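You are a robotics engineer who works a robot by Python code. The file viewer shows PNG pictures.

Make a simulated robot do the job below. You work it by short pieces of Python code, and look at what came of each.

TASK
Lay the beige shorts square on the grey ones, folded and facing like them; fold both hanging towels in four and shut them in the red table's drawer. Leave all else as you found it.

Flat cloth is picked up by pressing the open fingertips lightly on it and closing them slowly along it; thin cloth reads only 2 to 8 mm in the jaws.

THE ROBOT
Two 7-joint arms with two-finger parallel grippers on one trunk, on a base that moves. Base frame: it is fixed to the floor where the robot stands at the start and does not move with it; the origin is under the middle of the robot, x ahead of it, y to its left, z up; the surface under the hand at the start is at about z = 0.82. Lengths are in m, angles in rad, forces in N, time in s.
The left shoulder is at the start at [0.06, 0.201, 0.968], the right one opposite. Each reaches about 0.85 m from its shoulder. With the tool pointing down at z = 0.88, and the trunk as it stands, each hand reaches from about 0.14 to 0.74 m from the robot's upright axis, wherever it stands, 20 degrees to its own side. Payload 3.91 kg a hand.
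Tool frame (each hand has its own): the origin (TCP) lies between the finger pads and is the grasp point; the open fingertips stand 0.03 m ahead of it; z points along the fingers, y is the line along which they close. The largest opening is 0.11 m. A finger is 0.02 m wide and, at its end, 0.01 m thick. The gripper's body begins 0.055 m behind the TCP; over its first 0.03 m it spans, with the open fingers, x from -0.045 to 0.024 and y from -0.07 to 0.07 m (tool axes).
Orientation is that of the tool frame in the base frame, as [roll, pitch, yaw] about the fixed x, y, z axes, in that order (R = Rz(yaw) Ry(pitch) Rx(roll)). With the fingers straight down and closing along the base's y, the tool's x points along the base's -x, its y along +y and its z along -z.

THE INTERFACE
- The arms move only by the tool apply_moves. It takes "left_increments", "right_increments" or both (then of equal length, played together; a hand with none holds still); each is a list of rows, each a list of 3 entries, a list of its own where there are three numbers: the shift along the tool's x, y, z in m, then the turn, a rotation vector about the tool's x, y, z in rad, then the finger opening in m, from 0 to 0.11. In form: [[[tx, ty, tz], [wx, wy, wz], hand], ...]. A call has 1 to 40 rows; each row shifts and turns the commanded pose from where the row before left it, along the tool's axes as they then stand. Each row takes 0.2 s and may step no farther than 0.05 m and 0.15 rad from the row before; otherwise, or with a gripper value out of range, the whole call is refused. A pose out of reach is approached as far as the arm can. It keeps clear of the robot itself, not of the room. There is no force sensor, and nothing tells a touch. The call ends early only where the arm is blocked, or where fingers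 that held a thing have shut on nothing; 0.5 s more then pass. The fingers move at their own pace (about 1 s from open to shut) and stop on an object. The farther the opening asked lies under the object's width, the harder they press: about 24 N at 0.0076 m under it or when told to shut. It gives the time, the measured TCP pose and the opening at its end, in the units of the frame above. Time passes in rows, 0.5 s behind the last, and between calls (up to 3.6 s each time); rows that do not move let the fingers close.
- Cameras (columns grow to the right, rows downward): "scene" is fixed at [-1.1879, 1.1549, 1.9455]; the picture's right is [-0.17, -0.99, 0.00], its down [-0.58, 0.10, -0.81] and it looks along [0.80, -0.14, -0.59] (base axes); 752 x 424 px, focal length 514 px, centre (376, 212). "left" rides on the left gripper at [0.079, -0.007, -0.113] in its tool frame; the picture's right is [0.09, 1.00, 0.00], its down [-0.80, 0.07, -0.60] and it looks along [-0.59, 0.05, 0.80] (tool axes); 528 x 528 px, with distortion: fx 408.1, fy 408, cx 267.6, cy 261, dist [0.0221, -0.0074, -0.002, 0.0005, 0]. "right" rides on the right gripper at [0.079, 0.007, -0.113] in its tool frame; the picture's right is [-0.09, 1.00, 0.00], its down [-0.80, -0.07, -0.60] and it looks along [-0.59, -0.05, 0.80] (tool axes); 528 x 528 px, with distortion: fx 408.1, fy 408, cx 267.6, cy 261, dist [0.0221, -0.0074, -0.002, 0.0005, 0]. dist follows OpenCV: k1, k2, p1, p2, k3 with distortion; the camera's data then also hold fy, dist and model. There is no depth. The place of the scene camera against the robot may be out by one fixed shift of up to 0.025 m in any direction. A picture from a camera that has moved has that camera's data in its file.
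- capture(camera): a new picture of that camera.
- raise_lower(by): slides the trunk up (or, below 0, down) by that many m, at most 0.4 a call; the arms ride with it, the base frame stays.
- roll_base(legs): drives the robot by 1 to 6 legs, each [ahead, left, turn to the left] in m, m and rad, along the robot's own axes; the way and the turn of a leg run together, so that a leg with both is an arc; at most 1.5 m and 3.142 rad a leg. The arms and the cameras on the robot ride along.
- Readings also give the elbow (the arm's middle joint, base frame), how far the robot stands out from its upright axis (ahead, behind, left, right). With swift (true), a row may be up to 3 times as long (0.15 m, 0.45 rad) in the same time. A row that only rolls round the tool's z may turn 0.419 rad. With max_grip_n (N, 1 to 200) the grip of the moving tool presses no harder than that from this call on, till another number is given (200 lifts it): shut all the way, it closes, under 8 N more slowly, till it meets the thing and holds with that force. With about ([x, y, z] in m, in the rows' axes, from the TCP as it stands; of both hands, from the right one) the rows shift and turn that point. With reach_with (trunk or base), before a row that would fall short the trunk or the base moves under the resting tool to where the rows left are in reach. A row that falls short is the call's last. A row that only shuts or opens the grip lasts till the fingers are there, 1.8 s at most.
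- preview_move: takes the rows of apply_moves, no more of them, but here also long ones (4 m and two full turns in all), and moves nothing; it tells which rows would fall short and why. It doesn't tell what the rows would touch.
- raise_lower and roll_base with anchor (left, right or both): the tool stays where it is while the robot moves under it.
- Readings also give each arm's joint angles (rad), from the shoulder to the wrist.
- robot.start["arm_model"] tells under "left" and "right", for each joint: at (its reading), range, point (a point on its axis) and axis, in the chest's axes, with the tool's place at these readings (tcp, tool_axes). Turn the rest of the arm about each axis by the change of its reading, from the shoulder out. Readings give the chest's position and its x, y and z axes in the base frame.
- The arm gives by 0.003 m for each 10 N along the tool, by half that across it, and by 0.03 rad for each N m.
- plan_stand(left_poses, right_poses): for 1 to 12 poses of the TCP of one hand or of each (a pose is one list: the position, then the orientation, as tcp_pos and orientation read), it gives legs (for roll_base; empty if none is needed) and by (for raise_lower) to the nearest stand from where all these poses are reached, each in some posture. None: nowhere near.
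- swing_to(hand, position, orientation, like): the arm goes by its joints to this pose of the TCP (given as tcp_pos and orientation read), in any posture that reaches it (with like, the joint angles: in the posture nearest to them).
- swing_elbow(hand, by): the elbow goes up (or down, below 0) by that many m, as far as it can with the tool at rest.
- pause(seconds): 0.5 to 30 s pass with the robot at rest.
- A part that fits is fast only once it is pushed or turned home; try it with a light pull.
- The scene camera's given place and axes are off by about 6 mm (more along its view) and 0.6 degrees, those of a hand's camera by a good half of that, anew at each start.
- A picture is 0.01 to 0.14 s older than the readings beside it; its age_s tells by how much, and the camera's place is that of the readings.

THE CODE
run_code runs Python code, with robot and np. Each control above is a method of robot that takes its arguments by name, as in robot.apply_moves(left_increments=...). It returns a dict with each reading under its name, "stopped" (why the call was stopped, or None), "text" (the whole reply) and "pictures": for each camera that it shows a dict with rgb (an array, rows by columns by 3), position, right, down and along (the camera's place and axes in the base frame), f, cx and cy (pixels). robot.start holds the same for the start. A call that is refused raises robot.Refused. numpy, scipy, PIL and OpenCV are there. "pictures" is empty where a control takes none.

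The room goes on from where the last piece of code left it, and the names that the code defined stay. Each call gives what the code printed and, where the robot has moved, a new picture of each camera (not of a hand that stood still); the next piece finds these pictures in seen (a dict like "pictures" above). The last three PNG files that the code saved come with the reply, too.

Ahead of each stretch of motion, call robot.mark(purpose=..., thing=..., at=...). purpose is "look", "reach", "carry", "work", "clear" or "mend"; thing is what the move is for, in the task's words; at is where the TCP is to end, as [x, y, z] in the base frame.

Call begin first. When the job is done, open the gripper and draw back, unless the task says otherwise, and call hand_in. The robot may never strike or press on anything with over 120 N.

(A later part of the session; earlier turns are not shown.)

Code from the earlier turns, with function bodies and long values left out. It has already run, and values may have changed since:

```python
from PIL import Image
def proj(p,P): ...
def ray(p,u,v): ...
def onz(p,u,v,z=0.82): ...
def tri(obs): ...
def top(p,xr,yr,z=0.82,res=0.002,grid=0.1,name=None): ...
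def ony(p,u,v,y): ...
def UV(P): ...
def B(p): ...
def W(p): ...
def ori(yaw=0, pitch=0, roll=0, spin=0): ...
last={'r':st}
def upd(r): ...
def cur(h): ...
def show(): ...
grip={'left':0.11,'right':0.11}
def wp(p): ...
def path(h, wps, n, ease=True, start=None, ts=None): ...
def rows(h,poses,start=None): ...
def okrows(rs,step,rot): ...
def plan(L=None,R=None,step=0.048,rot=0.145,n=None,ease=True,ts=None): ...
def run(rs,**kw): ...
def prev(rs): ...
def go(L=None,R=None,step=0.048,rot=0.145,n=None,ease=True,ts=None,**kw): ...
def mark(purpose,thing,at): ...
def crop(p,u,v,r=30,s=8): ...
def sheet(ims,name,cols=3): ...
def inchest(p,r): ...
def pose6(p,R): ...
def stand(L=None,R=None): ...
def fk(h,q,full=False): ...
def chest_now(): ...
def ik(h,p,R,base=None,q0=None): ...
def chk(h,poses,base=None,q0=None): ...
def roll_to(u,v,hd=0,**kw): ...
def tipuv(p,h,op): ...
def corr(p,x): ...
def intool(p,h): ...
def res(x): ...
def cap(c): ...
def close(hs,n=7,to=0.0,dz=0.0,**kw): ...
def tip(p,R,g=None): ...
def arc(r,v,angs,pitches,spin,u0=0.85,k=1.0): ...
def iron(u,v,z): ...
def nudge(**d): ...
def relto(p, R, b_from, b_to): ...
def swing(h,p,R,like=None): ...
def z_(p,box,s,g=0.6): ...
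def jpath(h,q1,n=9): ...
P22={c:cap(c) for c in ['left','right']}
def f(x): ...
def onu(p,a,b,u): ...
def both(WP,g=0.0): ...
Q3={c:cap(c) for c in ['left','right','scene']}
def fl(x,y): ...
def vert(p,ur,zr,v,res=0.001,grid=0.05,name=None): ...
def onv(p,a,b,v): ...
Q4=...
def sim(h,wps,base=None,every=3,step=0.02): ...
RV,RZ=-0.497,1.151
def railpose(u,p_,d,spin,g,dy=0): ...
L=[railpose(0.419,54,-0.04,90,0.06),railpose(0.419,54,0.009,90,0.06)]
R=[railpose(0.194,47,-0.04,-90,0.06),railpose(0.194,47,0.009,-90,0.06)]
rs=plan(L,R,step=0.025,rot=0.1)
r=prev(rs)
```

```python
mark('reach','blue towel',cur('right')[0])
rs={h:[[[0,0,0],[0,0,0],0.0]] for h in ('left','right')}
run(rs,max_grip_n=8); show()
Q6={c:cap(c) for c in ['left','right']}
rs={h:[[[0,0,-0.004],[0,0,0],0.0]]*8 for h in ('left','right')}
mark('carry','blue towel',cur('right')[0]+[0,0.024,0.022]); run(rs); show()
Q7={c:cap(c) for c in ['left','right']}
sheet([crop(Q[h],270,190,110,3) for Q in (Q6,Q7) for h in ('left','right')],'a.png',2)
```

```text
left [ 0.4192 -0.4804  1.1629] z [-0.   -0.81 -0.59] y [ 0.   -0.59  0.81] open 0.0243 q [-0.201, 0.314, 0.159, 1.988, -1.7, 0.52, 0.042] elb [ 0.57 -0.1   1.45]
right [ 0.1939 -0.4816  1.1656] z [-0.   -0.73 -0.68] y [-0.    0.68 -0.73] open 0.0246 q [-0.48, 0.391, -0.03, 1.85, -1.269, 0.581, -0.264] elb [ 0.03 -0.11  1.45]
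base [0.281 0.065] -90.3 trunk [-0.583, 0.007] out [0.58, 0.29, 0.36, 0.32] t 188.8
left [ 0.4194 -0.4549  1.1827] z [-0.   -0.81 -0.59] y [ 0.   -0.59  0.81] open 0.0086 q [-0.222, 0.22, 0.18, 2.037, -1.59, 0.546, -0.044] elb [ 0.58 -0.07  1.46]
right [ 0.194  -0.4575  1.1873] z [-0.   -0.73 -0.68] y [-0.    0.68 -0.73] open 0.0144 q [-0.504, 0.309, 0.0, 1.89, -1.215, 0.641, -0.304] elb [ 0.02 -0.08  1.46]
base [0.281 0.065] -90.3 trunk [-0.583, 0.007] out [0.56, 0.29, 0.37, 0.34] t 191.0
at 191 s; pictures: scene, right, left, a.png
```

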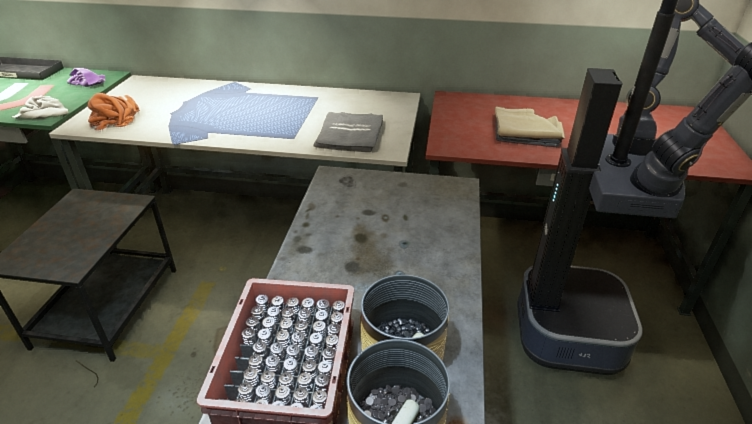

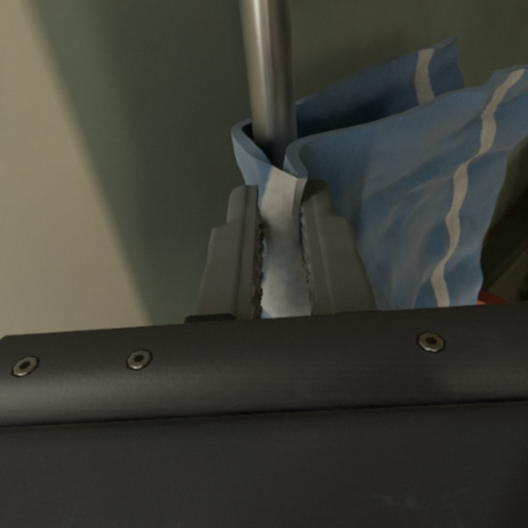

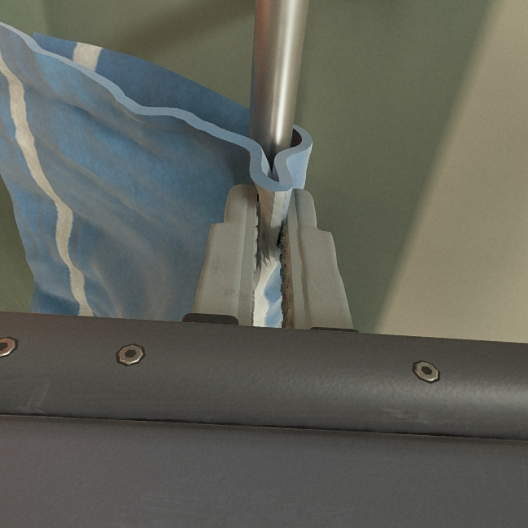

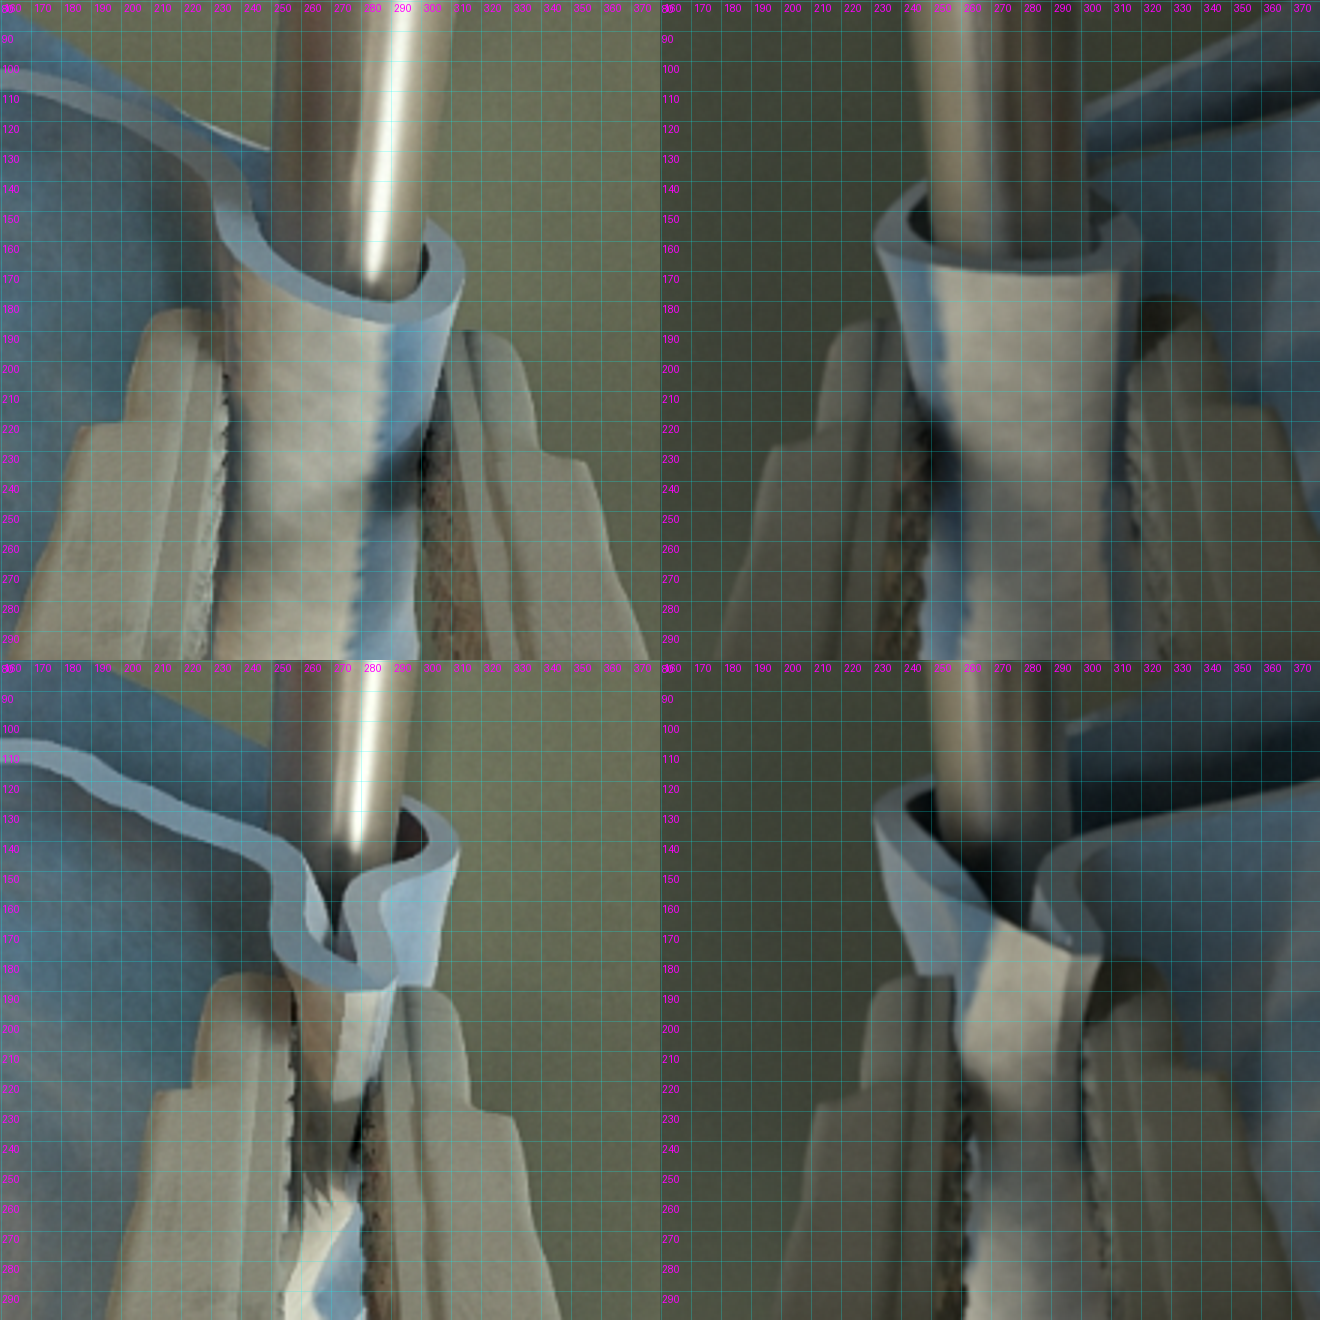

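```python
WP=[(-0.478,1.21,46),(-0.478,1.30,42),(-0.465,1.415,42),(-0.40,1.42,38),(-0.345,1.33,30)]
L=[tip([0.42,v,z],ori(-90,p_,0,90),0) for v,z,p_ in WP];R=[tip([0.193,v,z],ori(-90,p_,0,-90),0) for v,z,p_ in WP]
rs=plan(L,R,step=0.035); r=prev(rs); print(len(rs['left']))
if 'every row' in r['text']:
    mark('carry','blue towel',R[-1][0]); run(rs,max_grip_n=200); show()
    Q8={c:cap(c) for c in ['left','right','scene']}
```

```text
every row is in reach
19
left [ 0.4197 -0.3285  1.3553] z [ 0.   -0.5  -0.86] y [-0.   -0.86  0.5 ] open 0.0064 q [-0.321, -0.033, 0.372, 1.571, -0.583, 1.398, -0.932] elb [0.6  0.02 1.46]
right [ 0.1928 -0.3305  1.3558] z [ 0.   -0.5  -0.87] y [ 0.    0.87 -0.5 ] open 0.0086 q [-0.609, 0.068, 0.206, 1.52, -0.621, 1.431, -0.799] elb [-0.02 -0.01  1.46]
base [0.281 0.065] -90.3 trunk [-0.583, 0.007] out [0.42, 0.29, 0.4, 0.38] t 197.8
at 198 s; pictures: scene, right, left
```

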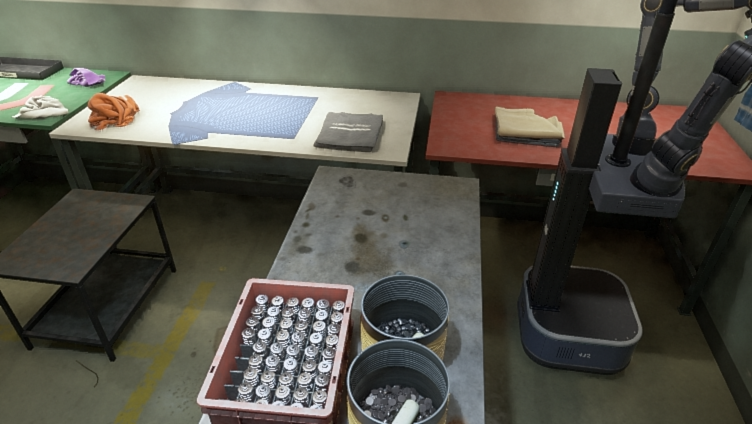

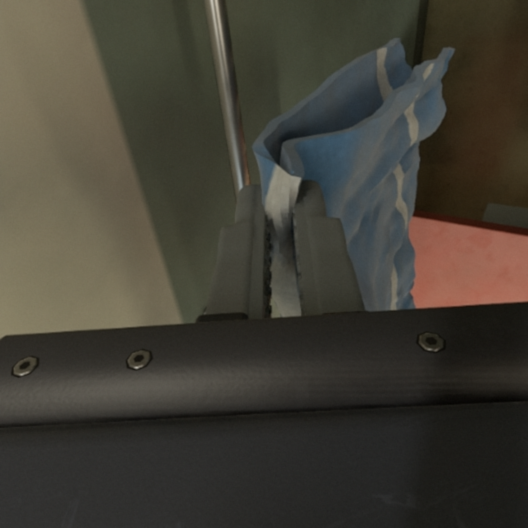

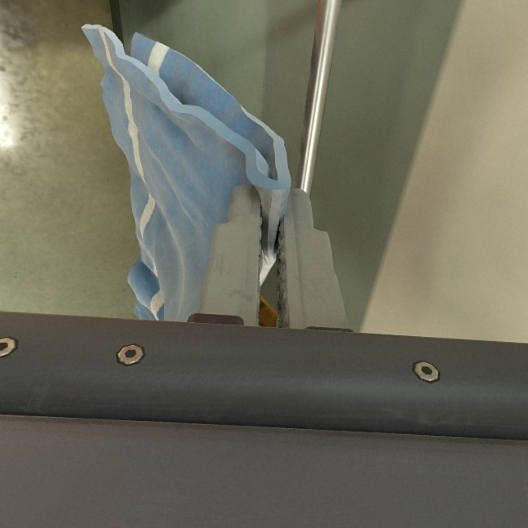

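```python
mark('carry','blue towel',[0.75,-0.13,1.13])
roll_to(0.11,0.02,0); show()
Q9={c:cap(c) for c in ['left','right','scene']}
sheet([z_(Q9['scene'],(560,0,752,190),4,0.8),z_(Q9['left'],(190,140,380,330),4,0.8),z_(Q9['right'],(190,140,380,330),4,0.7)],'a.png',2)
```

```text
left [0.5023 0.1688 1.3548] z [ 0.5   0.02 -0.86] y [0.86 0.02 0.5 ] open 0.0061 q [-0.321, -0.033, 0.372, 1.571, -0.583, 1.398, -0.934] elb [0.15 0.34 1.46]
right [ 0.5107 -0.0579  1.3565] z [ 0.5   0.02 -0.87] y [-0.87 -0.02 -0.5 ] open 0.0054 q [-0.609, 0.068, 0.208, 1.517, -0.621, 1.436, -0.796] elb [ 0.2  -0.28  1.46]
base [0.108 0.021] 1.6 trunk [-0.583, 0.007] out [0.42, 0.29, 0.4, 0.38] t 202.3
at 202 s; pictures: scene, right, left, a.png
```

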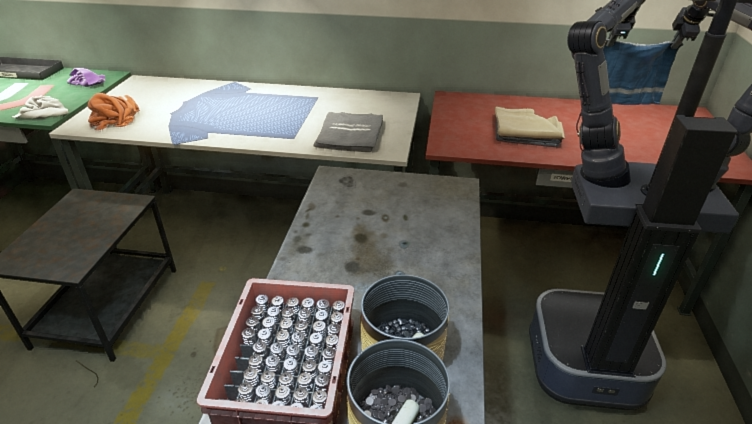

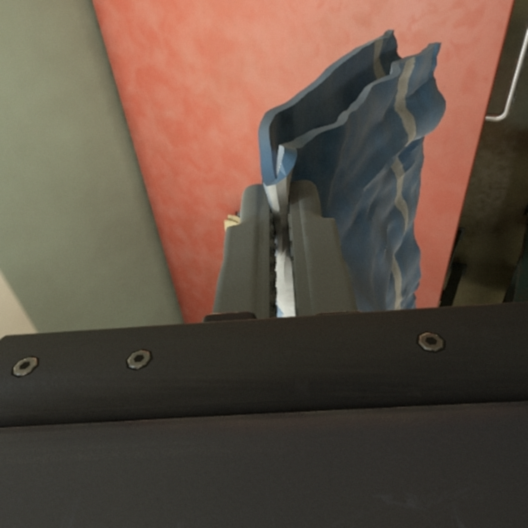

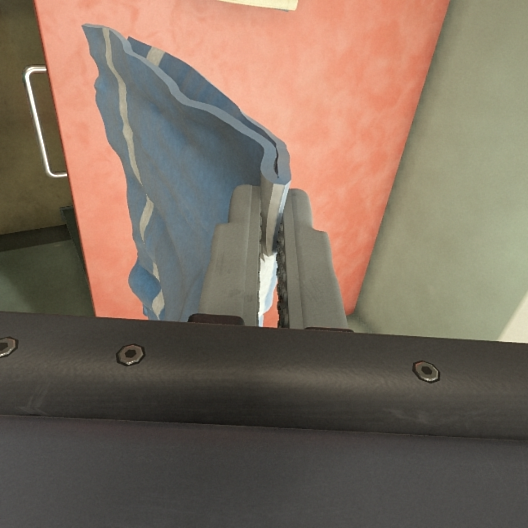

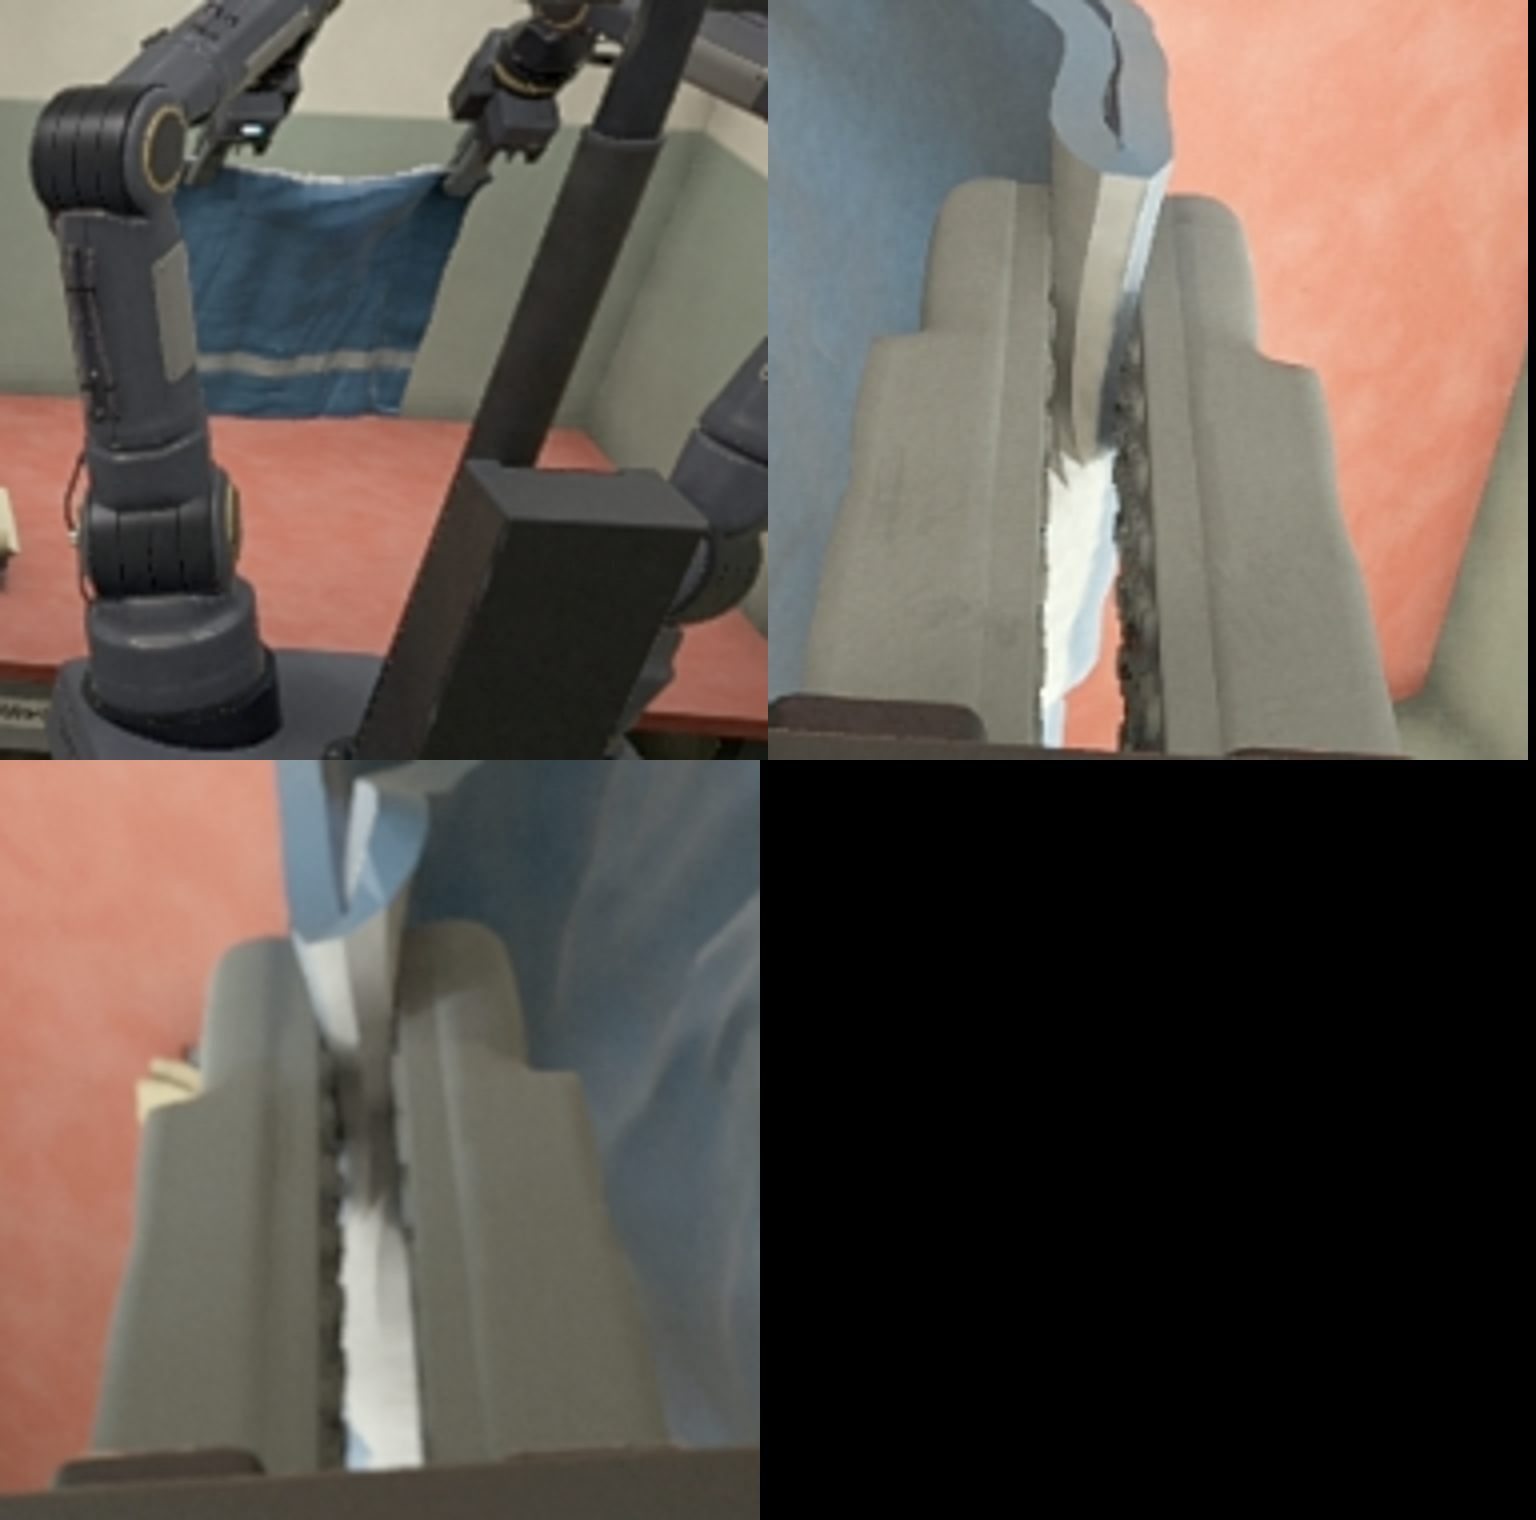

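```python
def lay(WP,vl,vr,g=0.0):
    return [tip([u,vl,z],ori(0,p_,0,90),g) for u,z,p_ in WP],[tip([u,vr,z],ori(0,p_,0,-90),g) for u,z,p_ in WP]
L,R=lay([(0.72,1.2,30),(0.815,1.11,30)],0.096,-0.136)
L2,R2=lay([(0.812,1.078,30),(0.765,1.052,32),(0.685,0.985,38),(0.605,0.905,47),(0.553,0.848,54)],0.096,-0.136)
r=prev(plan(L+L2,R+R2,step=0.04))
if 'every row' in r['text']:
    mark('carry','blue towel',R2[-1][0]); go(L,R,step=0.035); go(L2,R2,step=0.024); show()
    Q10={c:cap(c) for c in ['left','right','scene']}
    z_(Q10['scene'],(580,90,730,190),8,0.9).save('a.png')
```

```text
every row is in reach
left [0.5278 0.0952 0.8663] z [ 0.81  0.   -0.59] y [0.59 0.01 0.81] open 0.0061 q [-0.148, 1.288, 0.188, 2.265, -2.688, 1.421, 1.161] elb [0.49 0.22 1.24]
right [ 0.5283 -0.1353  0.8656] z [ 0.8  -0.   -0.59] y [-0.59  0.   -0.8 ] open 0.0054 q [-0.962, 1.688, -0.84, 2.384, 0.162, -1.164, -0.623] elb [0.36 0.1  1.2 ]
base [0.108 0.021] 1.6 trunk [-0.583, 0.007] out [0.46, 0.29, 0.29, 0.3] t 213.2
at 213 s; pictures: scene, right, left, a.png
```

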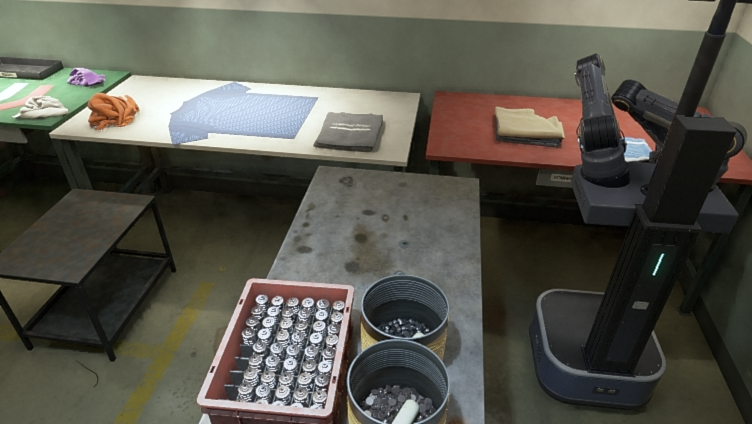

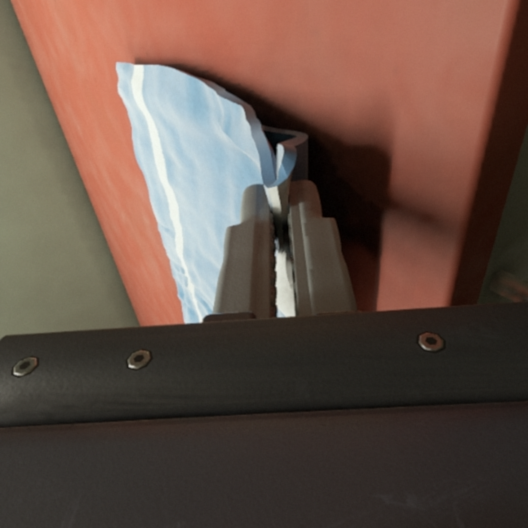

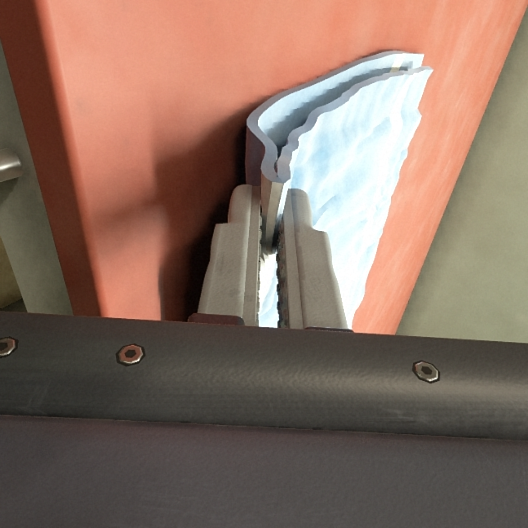

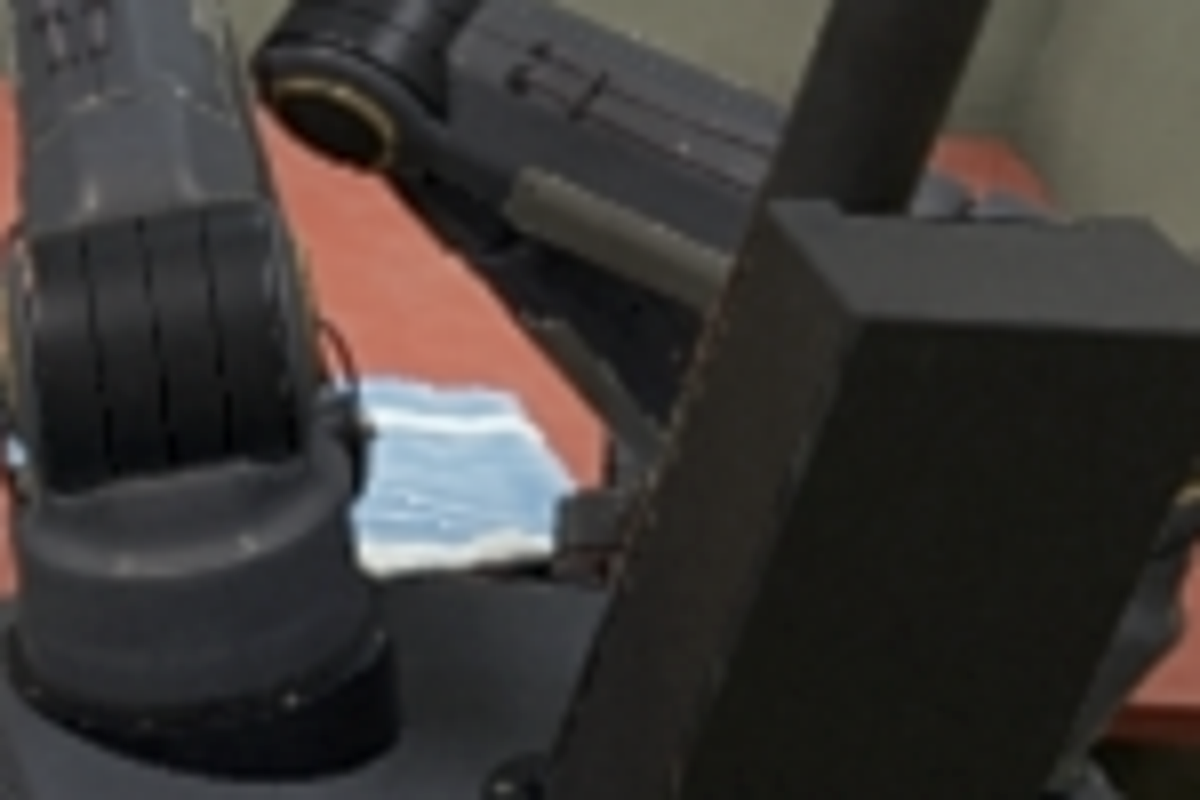

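```python
L,R=lay([(0.55,0.85,54),(0.515,0.88,52),(0.52,0.97,38)],0.096,-0.136)
L=[(p,R_,g) for (p,R_,_),g in zip(L,(0.03,0.04,0.06))];R=[(p,R_,g) for (p,R_,_),g in zip(R,(0.03,0.04,0.06))]
rs=plan(L,R,ts=np.array([3,5,9.]),n=9,ease=False); r=prev(rs)
if 'every row' in r['text']:
    mark('clear','blue towel',R[-1][0]); run(rs); show()
    Q11={c:cap(c) for c in ['left','right','scene']}
    sheet([top(Q11[h],(0.45,0.9),(-0.25,0.2),z=0.83,res=0.0006,grid=0.05) for h in ('left','right')],'a.png')
sheet([top(p,(-1.4,0.5),(-0.7,0.7),z=0.0,res=0.003,grid=0.2) for p in (Q4['left'],Q8['left'],Q10['scene'])],'b.png')
```

```text
every row is in reach
left [0.5019 0.0961 0.9943] z [ 0.61 -0.   -0.79] y [ 0.79 -0.    0.61] open 0.0598 q [-0.175, 0.656, 0.449, 2.375, -1.972, 0.881, 0.649] elb [0.37 0.29 1.4 ]
right [ 0.4994 -0.1362  0.9932] z [ 0.62 -0.   -0.78] y [-0.78 -0.01 -0.62] open 0.0602 q [-1.225, 0.909, -1.211, 2.529, -0.586, -0.492, -0.599] elb [ 0.26 -0.01  1.42]
base [0.108 0.021] 1.6 trunk [-0.583, 0.007] out [0.44, 0.29, 0.34, 0.29] t 216.1
at 216 s; pictures: scene, right, left, a.png, b.png
```

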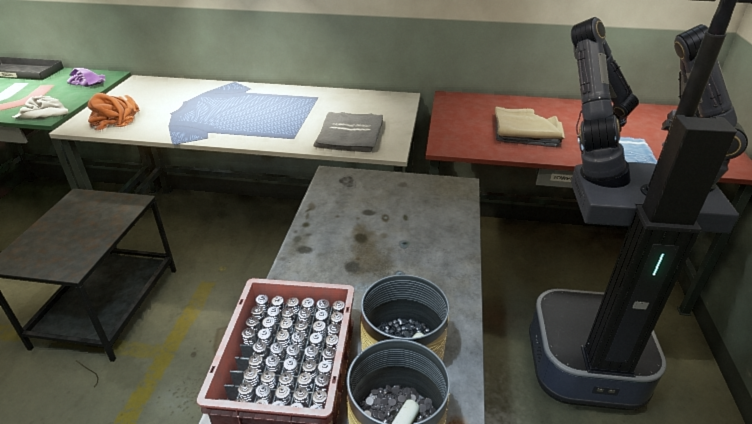

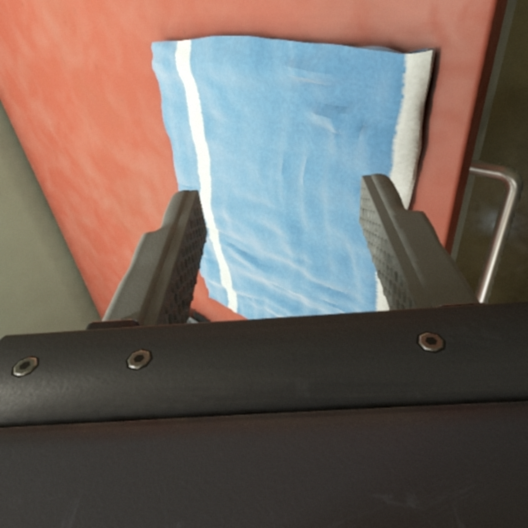

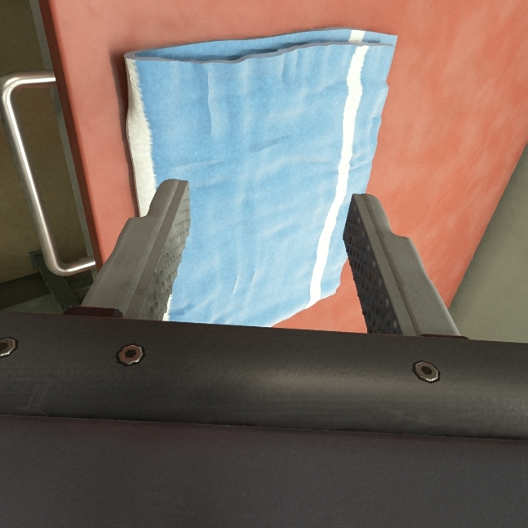

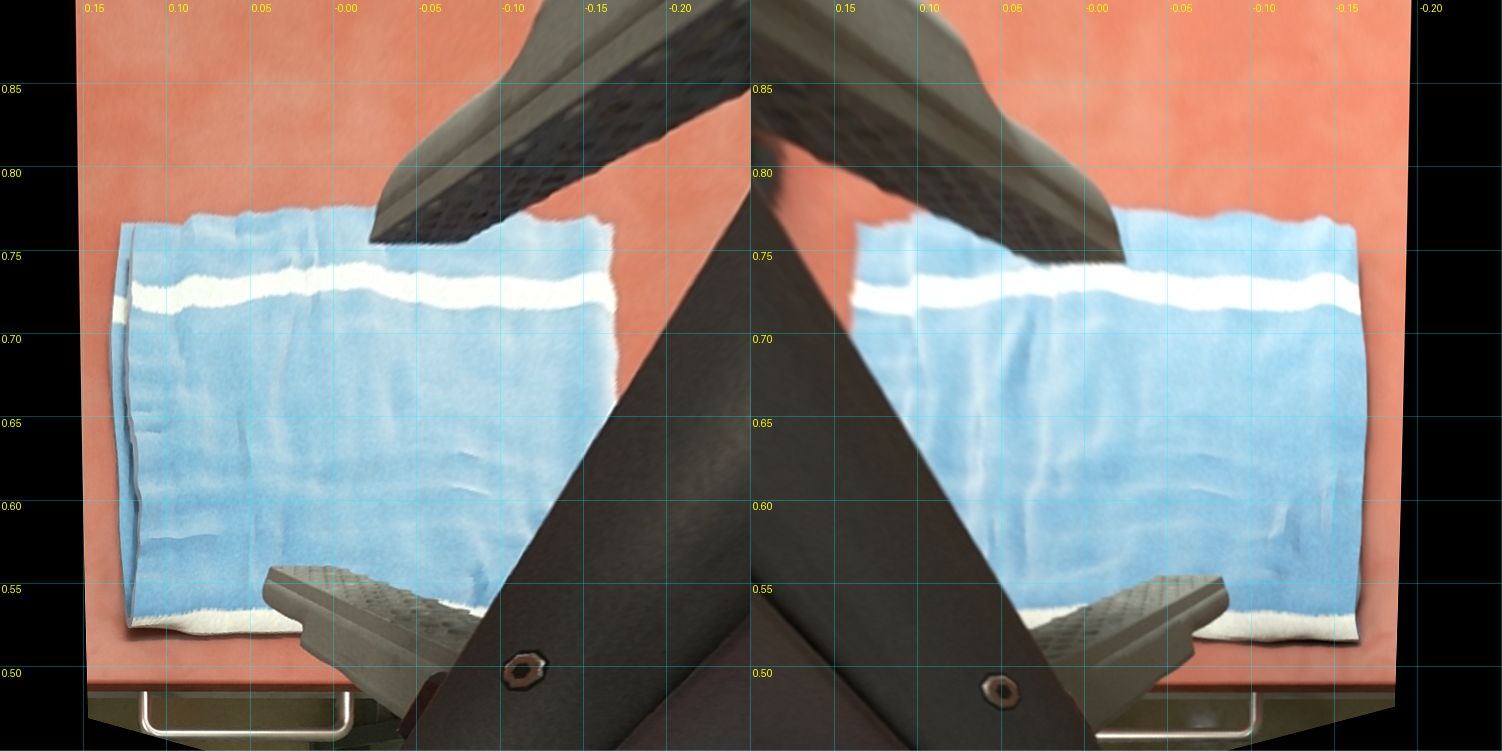

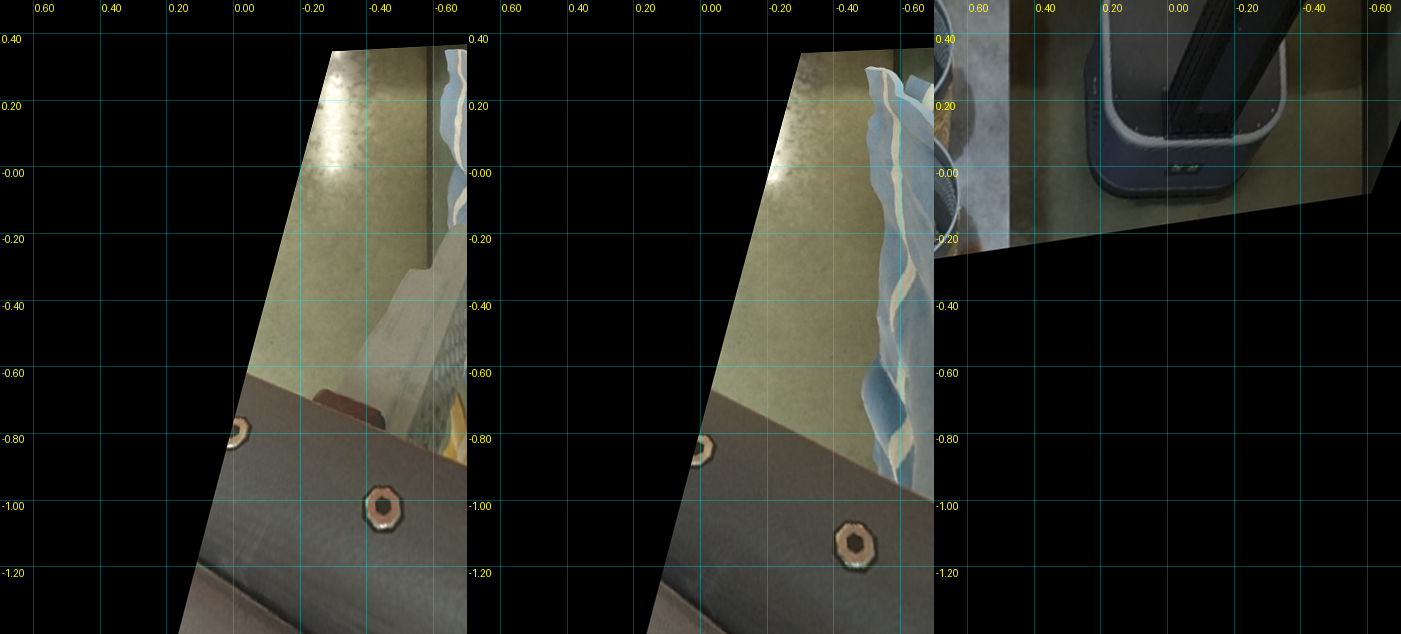

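```python
mark('reach','drawer',[0.468,0.014,0.747])
roll_to(-0.24,-0.03,0); show()
L=[tip([0.36,0.02,0.84],ori(0,52,0,90),0.045),tip([0.44,0.014,0.765],ori(0,60,0,90),0.04)]
rs=plan(L,None); r=prev(plan(L+[tip([0.484,0.014,0.739],ori(0,60,0,90)),tip([0.30,0.014,0.739],ori(0,58,0,90)),tip([0.18,0.014,0.737],ori(0,45,0,90))],None))
if 'every row' in r['text']:
    run(rs); show()
    Q12={c:cap(c) for c in ['left','right','scene']}
```

```text
left [0.1548 0.0327 0.9941] z [ 0.61 -0.02 -0.79] y [ 0.79 -0.03  0.61] open 0.0598 q [-0.175, 0.658, 0.449, 2.375, -1.972, 0.883, 0.651] elb [0.03 0.23 1.4 ]
right [ 0.1445 -0.1992  0.9933] z [ 0.62 -0.02 -0.78] y [-0.78  0.02 -0.62] open 0.0602 q [-1.225, 0.909, -1.211, 2.529, -0.586, -0.492, -0.599] elb [-0.09 -0.07  1.42]
base [-0.236 -0.032] -0.6 trunk [-0.583, 0.007] out [0.44, 0.29, 0.34, 0.29] t 218.7
every row is in reach
left [0.414  0.0139 0.78  ] z [ 0.87  0.   -0.5 ] y [0.5  0.   0.87] open 0.04 q [-0.002, 1.559, 0.192, 1.346, -2.8, 0.908, 0.88] elb [0.16 0.17 1.14]
right [ 0.1447 -0.1993  0.9933] z [ 0.62 -0.02 -0.78] y [-0.78  0.02 -0.62] open 0.0602 q [-1.229, 0.909, -1.213, 2.531, -0.585, -0.494, -0.6] elb [-0.09 -0.07  1.42]
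base [-0.236 -0.032] -0.6 trunk [-0.583, 0.007] out [0.69, 0.29, 0.29, 0.29] t 221.0
at 221 s; pictures: scene, right, left
```

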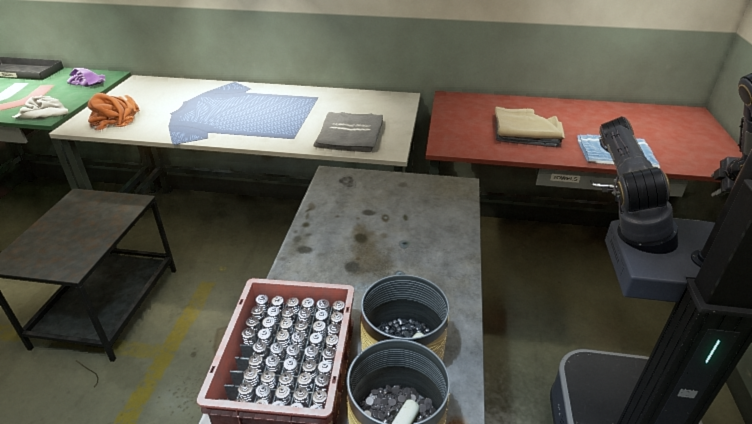

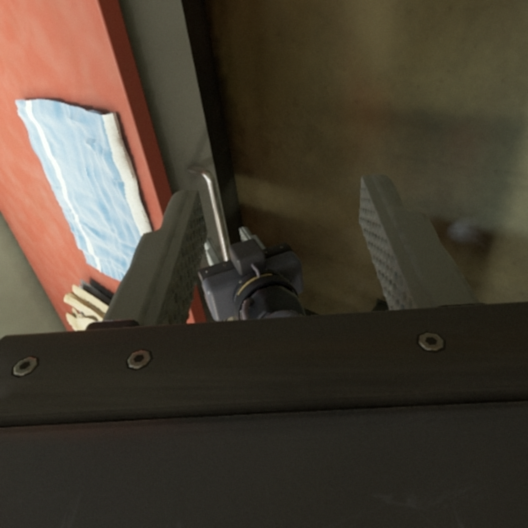

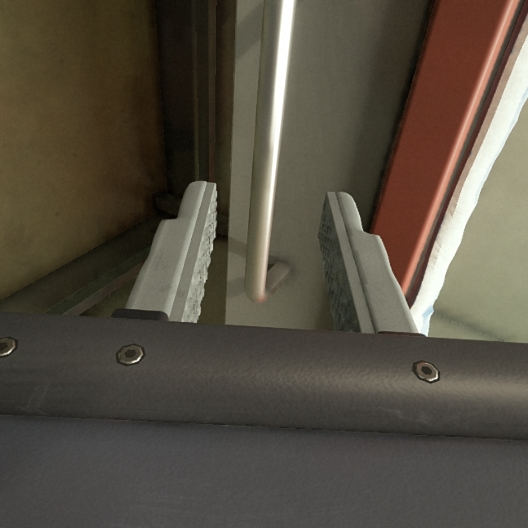

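```python
def barfit(obs):
    # line along v: each ray gives a line in the (u,z) plane
    A=[];b=[]
    for p,x,y in obs:
        d=ray(p,x,y);n=np.array([d[2],-d[0]]);n/=np.linalg.norm(n);A.append(n);b.append(n@p['position'][[0,2]])
    s=np.linalg.lstsq(np.array(A),np.array(b),rcond=None)[0];return s,np.array(A)@s-b
s,e=barfit([(Q12['left'],268,130),(Q11['left'],25,170),(P22['left'],86,260),(P22['right'],466,230),(Q9['left'],36,120)]); print(s,e)
HU,HZ=s
def hpose(u,p_,d=0.016,g=None):
    R=ori(0,p_,0,90); return tip(np.array([u,0.014,HZ])+d*R.apply([0,0,1]),R,g)
mark('reach','drawer',hpose(HU,60)[0]); go([hpose(HU,60)],None,step=0.02)
run({'left':[[[0,0,0],[0,0,0],0.0]]}); show()
mark('work','drawer',hpose(HU-0.30,45)[0]); go([hpose(HU-0.05,60,g=0)],None,step=0.012); show()
```

```text
[0.4681329 0.7476482] [ 0.00018274  0.00104674  0.00029642 -0.00066292 -0.00085955]
left [0.4565 0.0144 0.7539] z [ 0.87  0.   -0.5 ] y [0.5  0.   0.87] open 0.0118 q [-0.002, 1.667, 0.175, 1.091, -2.782, 0.757, 0.838] elb [0.16 0.16 1.11]
right [ 0.1447 -0.1992  0.9932] z [ 0.62 -0.02 -0.78] y [-0.78  0.02 -0.62] open 0.0602 q [-1.227, 0.909, -1.213, 2.531, -0.586, -0.494, -0.6] elb [-0.09 -0.07  1.42]
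base [-0.236 -0.032] -0.6 trunk [-0.583, 0.007] out [0.73, 0.29, 0.29, 0.29] t 223.1
left [0.41   0.0144 0.754 ] z [ 0.87  0.   -0.5 ] y [ 0.5  -0.    0.87] open 0.0118 q [0.005, 1.623, 0.173, 1.299, -2.834, 0.918, 0.911] elb [0.16 0.17 1.12]
right [ 0.1449 -0.1993  0.9932] z [ 0.62 -0.02 -0.78] y [-0.78  0.02 -0.62] open 0.0602 q [-1.23, 0.908, -1.215, 2.534, -0.585, -0.496, -0.6] elb [-0.09 -0.07  1.42]
base [-0.236 -0.032] -0.6 trunk [-0.583, 0.007] out [0.68, 0.29, 0.29, 0.29] t 224.8
at 225 s; pictures: scene, left
```

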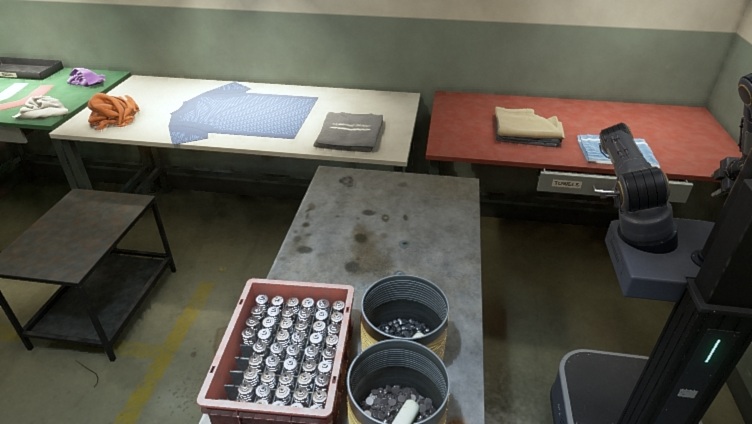

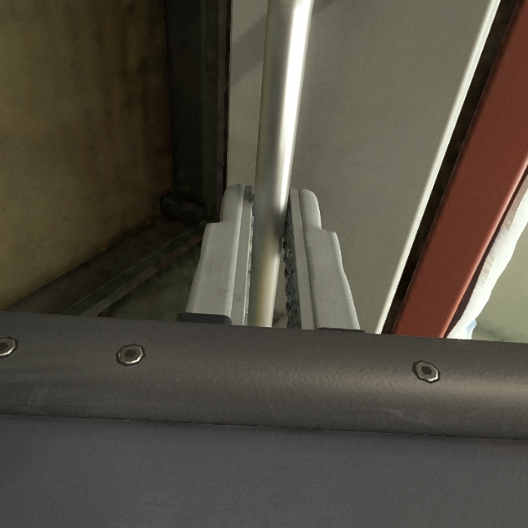

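```python
show()
```

```text
left [0.41   0.0144 0.754 ] z [ 0.87  0.   -0.5 ] y [ 0.5  -0.    0.87] open 0.0118 q [0.005, 1.623, 0.173, 1.299, -2.834, 0.918, 0.911] elb [0.16 0.17 1.12]
right [ 0.1449 -0.1993  0.9932] z [ 0.62 -0.02 -0.78] y [-0.78  0.02 -0.62] open 0.0602 q [-1.23, 0.908, -1.215, 2.534, -0.585, -0.496, -0.6] elb [-0.09 -0.07  1.42]
base [-0.236 -0.032] -0.6 trunk [-0.583, 0.007] out [0.68, 0.29, 0.29, 0.29] t 224.8
at 225 s; pictures: none, as the robot has not moved
```

```python
s=cap('scene'); Image.fromarray(s['rgb']).resize((1504,848),Image.LANCZOS).save('s.png')
l=cap('left'); Image.fromarray(l['rgb']).save('l.png')
print(HU,HZ,grip)
rs=plan(L=[hpose(0.29,58,g=0),hpose(HU-0.30,45,g=0)],step=0.025)
print(len(rs['left']))
r=prev(rs)
```

```text
0.46813290299774657 0.7476481977629487 {'left': 0.0, 'right': 0.06}
13
every row is in reach
at 225 s; pictures: scene, s.png, l.png
```

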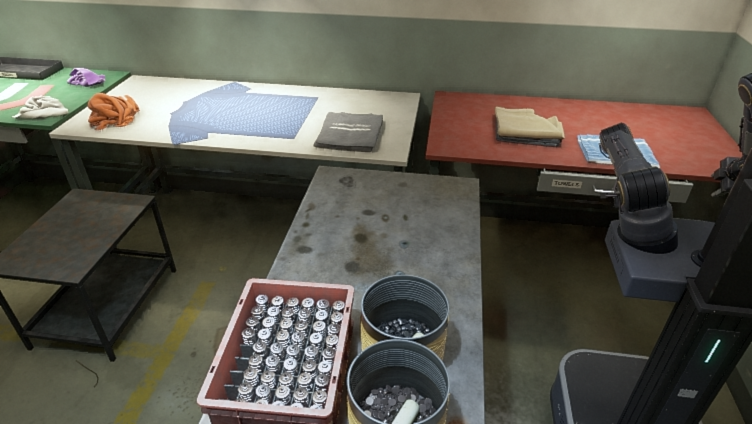

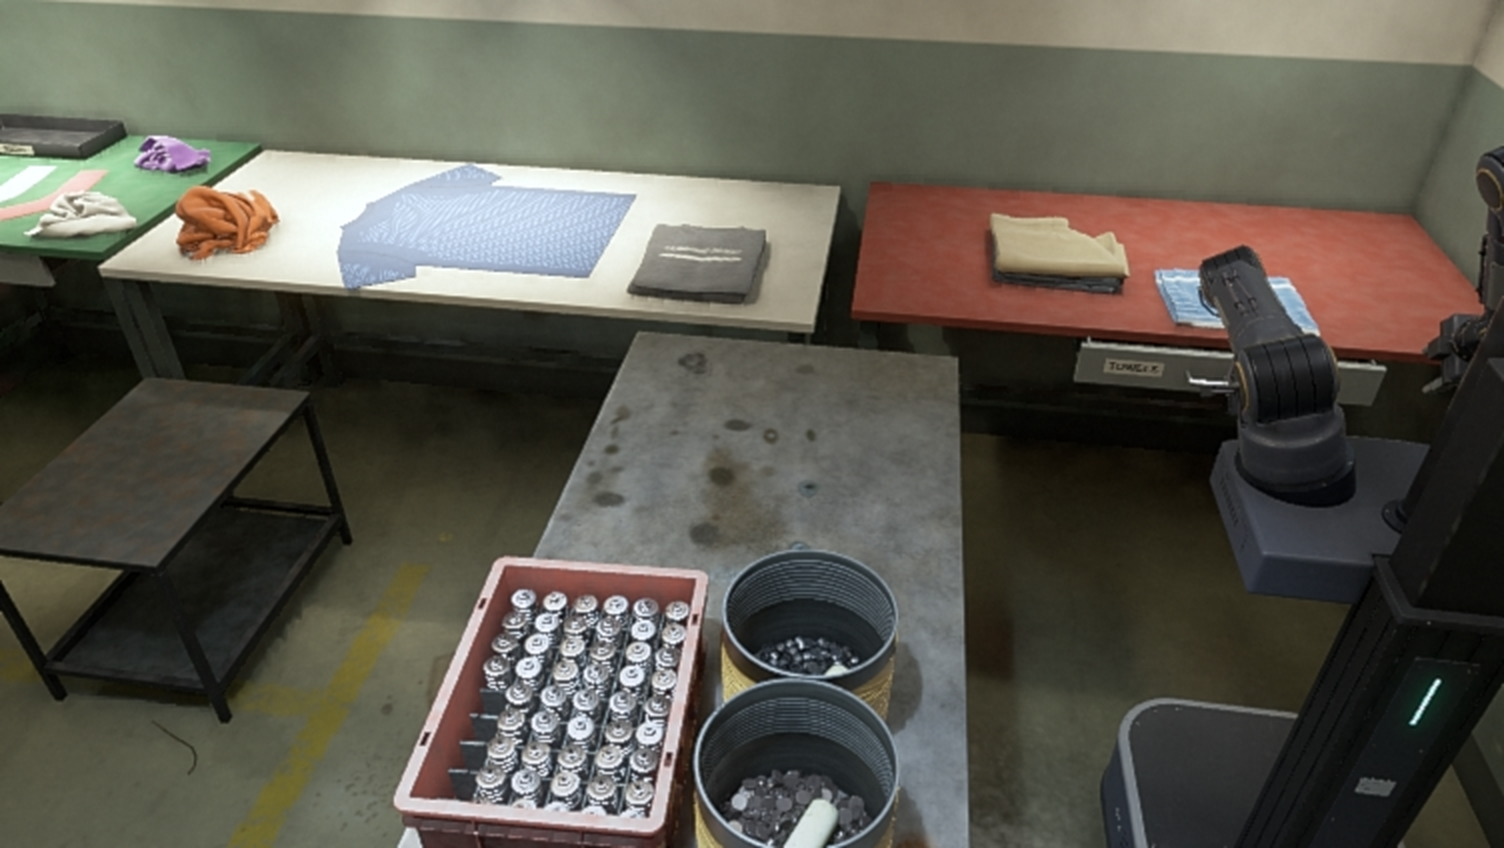

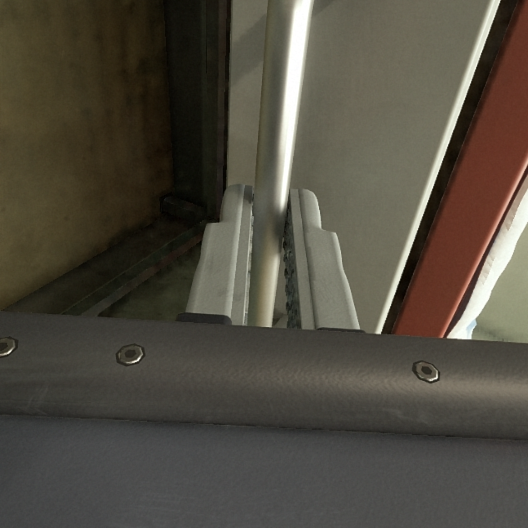

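```python
mark('work','red table drawer',hpose(HU-0.24,53)[0])
r=go(L=[hpose(0.31,59,g=0),hpose(HU-0.24,53,g=0)],step=0.024)
print(r['stopped']); show()
```

```text
None
left [0.2177 0.0147 0.7564] z [ 0.8   0.   -0.59] y [ 0.59 -0.    0.8 ] open 0.0118 q [-0.08, 1.592, 0.131, 1.901, -2.784, 1.356, 1.14] elb [0.16 0.14 1.14]
right [ 0.145  -0.1993  0.9931] z [ 0.62 -0.02 -0.78] y [-0.78  0.02 -0.62] open 0.0602 q [-1.23, 0.908, -1.213, 2.532, -0.585, -0.494, -0.6] elb [-0.09 -0.07  1.42]
base [-0.236 -0.032] -0.6 trunk [-0.583, 0.007] out [0.49, 0.29, 0.29, 0.29] t 227.3
at 227 s; pictures: scene, left
```

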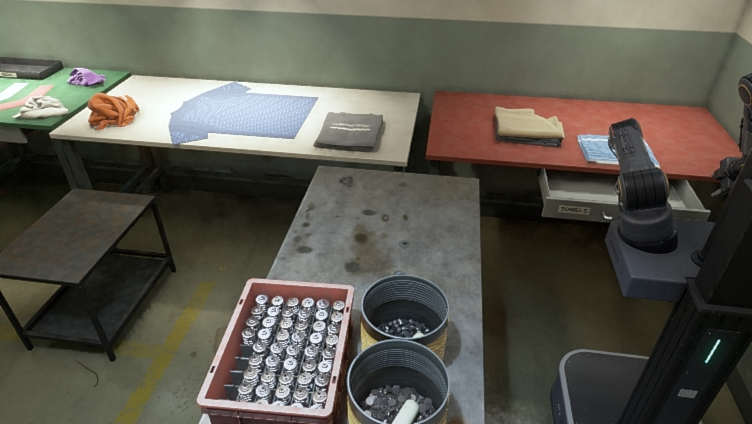

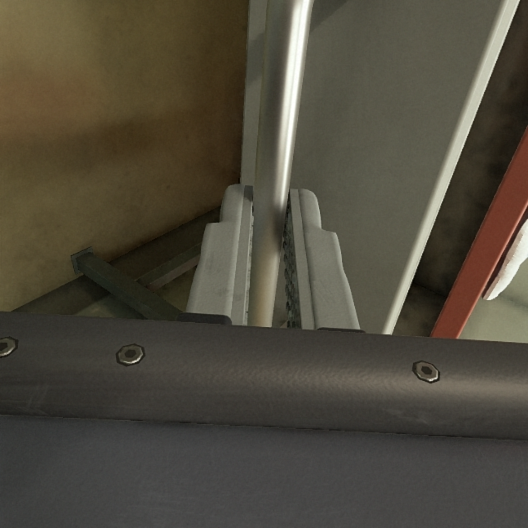

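```python
rs=plan(L=[hpose(HU-0.31,45,g=0)],step=0.016)
r=prev(rs)
if 'every row' in r['text']:
    mark('work','red table drawer',hpose(HU-0.31,45)[0])
    r=run(rs); print(r['stopped']); show()
print(hpose(HU-0.31,45)[0])
s=cap('scene'); Image.fromarray(s['rgb'][110:260,500:752]).resize((1512,900),Image.LANCZOS).save('s.png')
```

```text
every row is in reach
None
left [0.1486 0.0148 0.7592] z [ 0.71 -0.   -0.71] y [0.71 0.   0.71] open 0.0118 q [-0.091, 1.592, 0.182, 2.07, -2.702, 1.393, 1.157] elb [0.16 0.14 1.14]
right [ 0.1448 -0.1991  0.9931] z [ 0.62 -0.02 -0.78] y [-0.78  0.02 -0.62] open 0.0602 q [-1.229, 0.908, -1.213, 2.532, -0.585, -0.494, -0.6] elb [-0.09 -0.07  1.42]
base [-0.236 -0.032] -0.6 trunk [-0.583, 0.007] out [0.47, 0.29, 0.29, 0.29] t 228.8
[0.14823341 0.014      0.75754769]
at 229 s; pictures: scene, left, s.png
```

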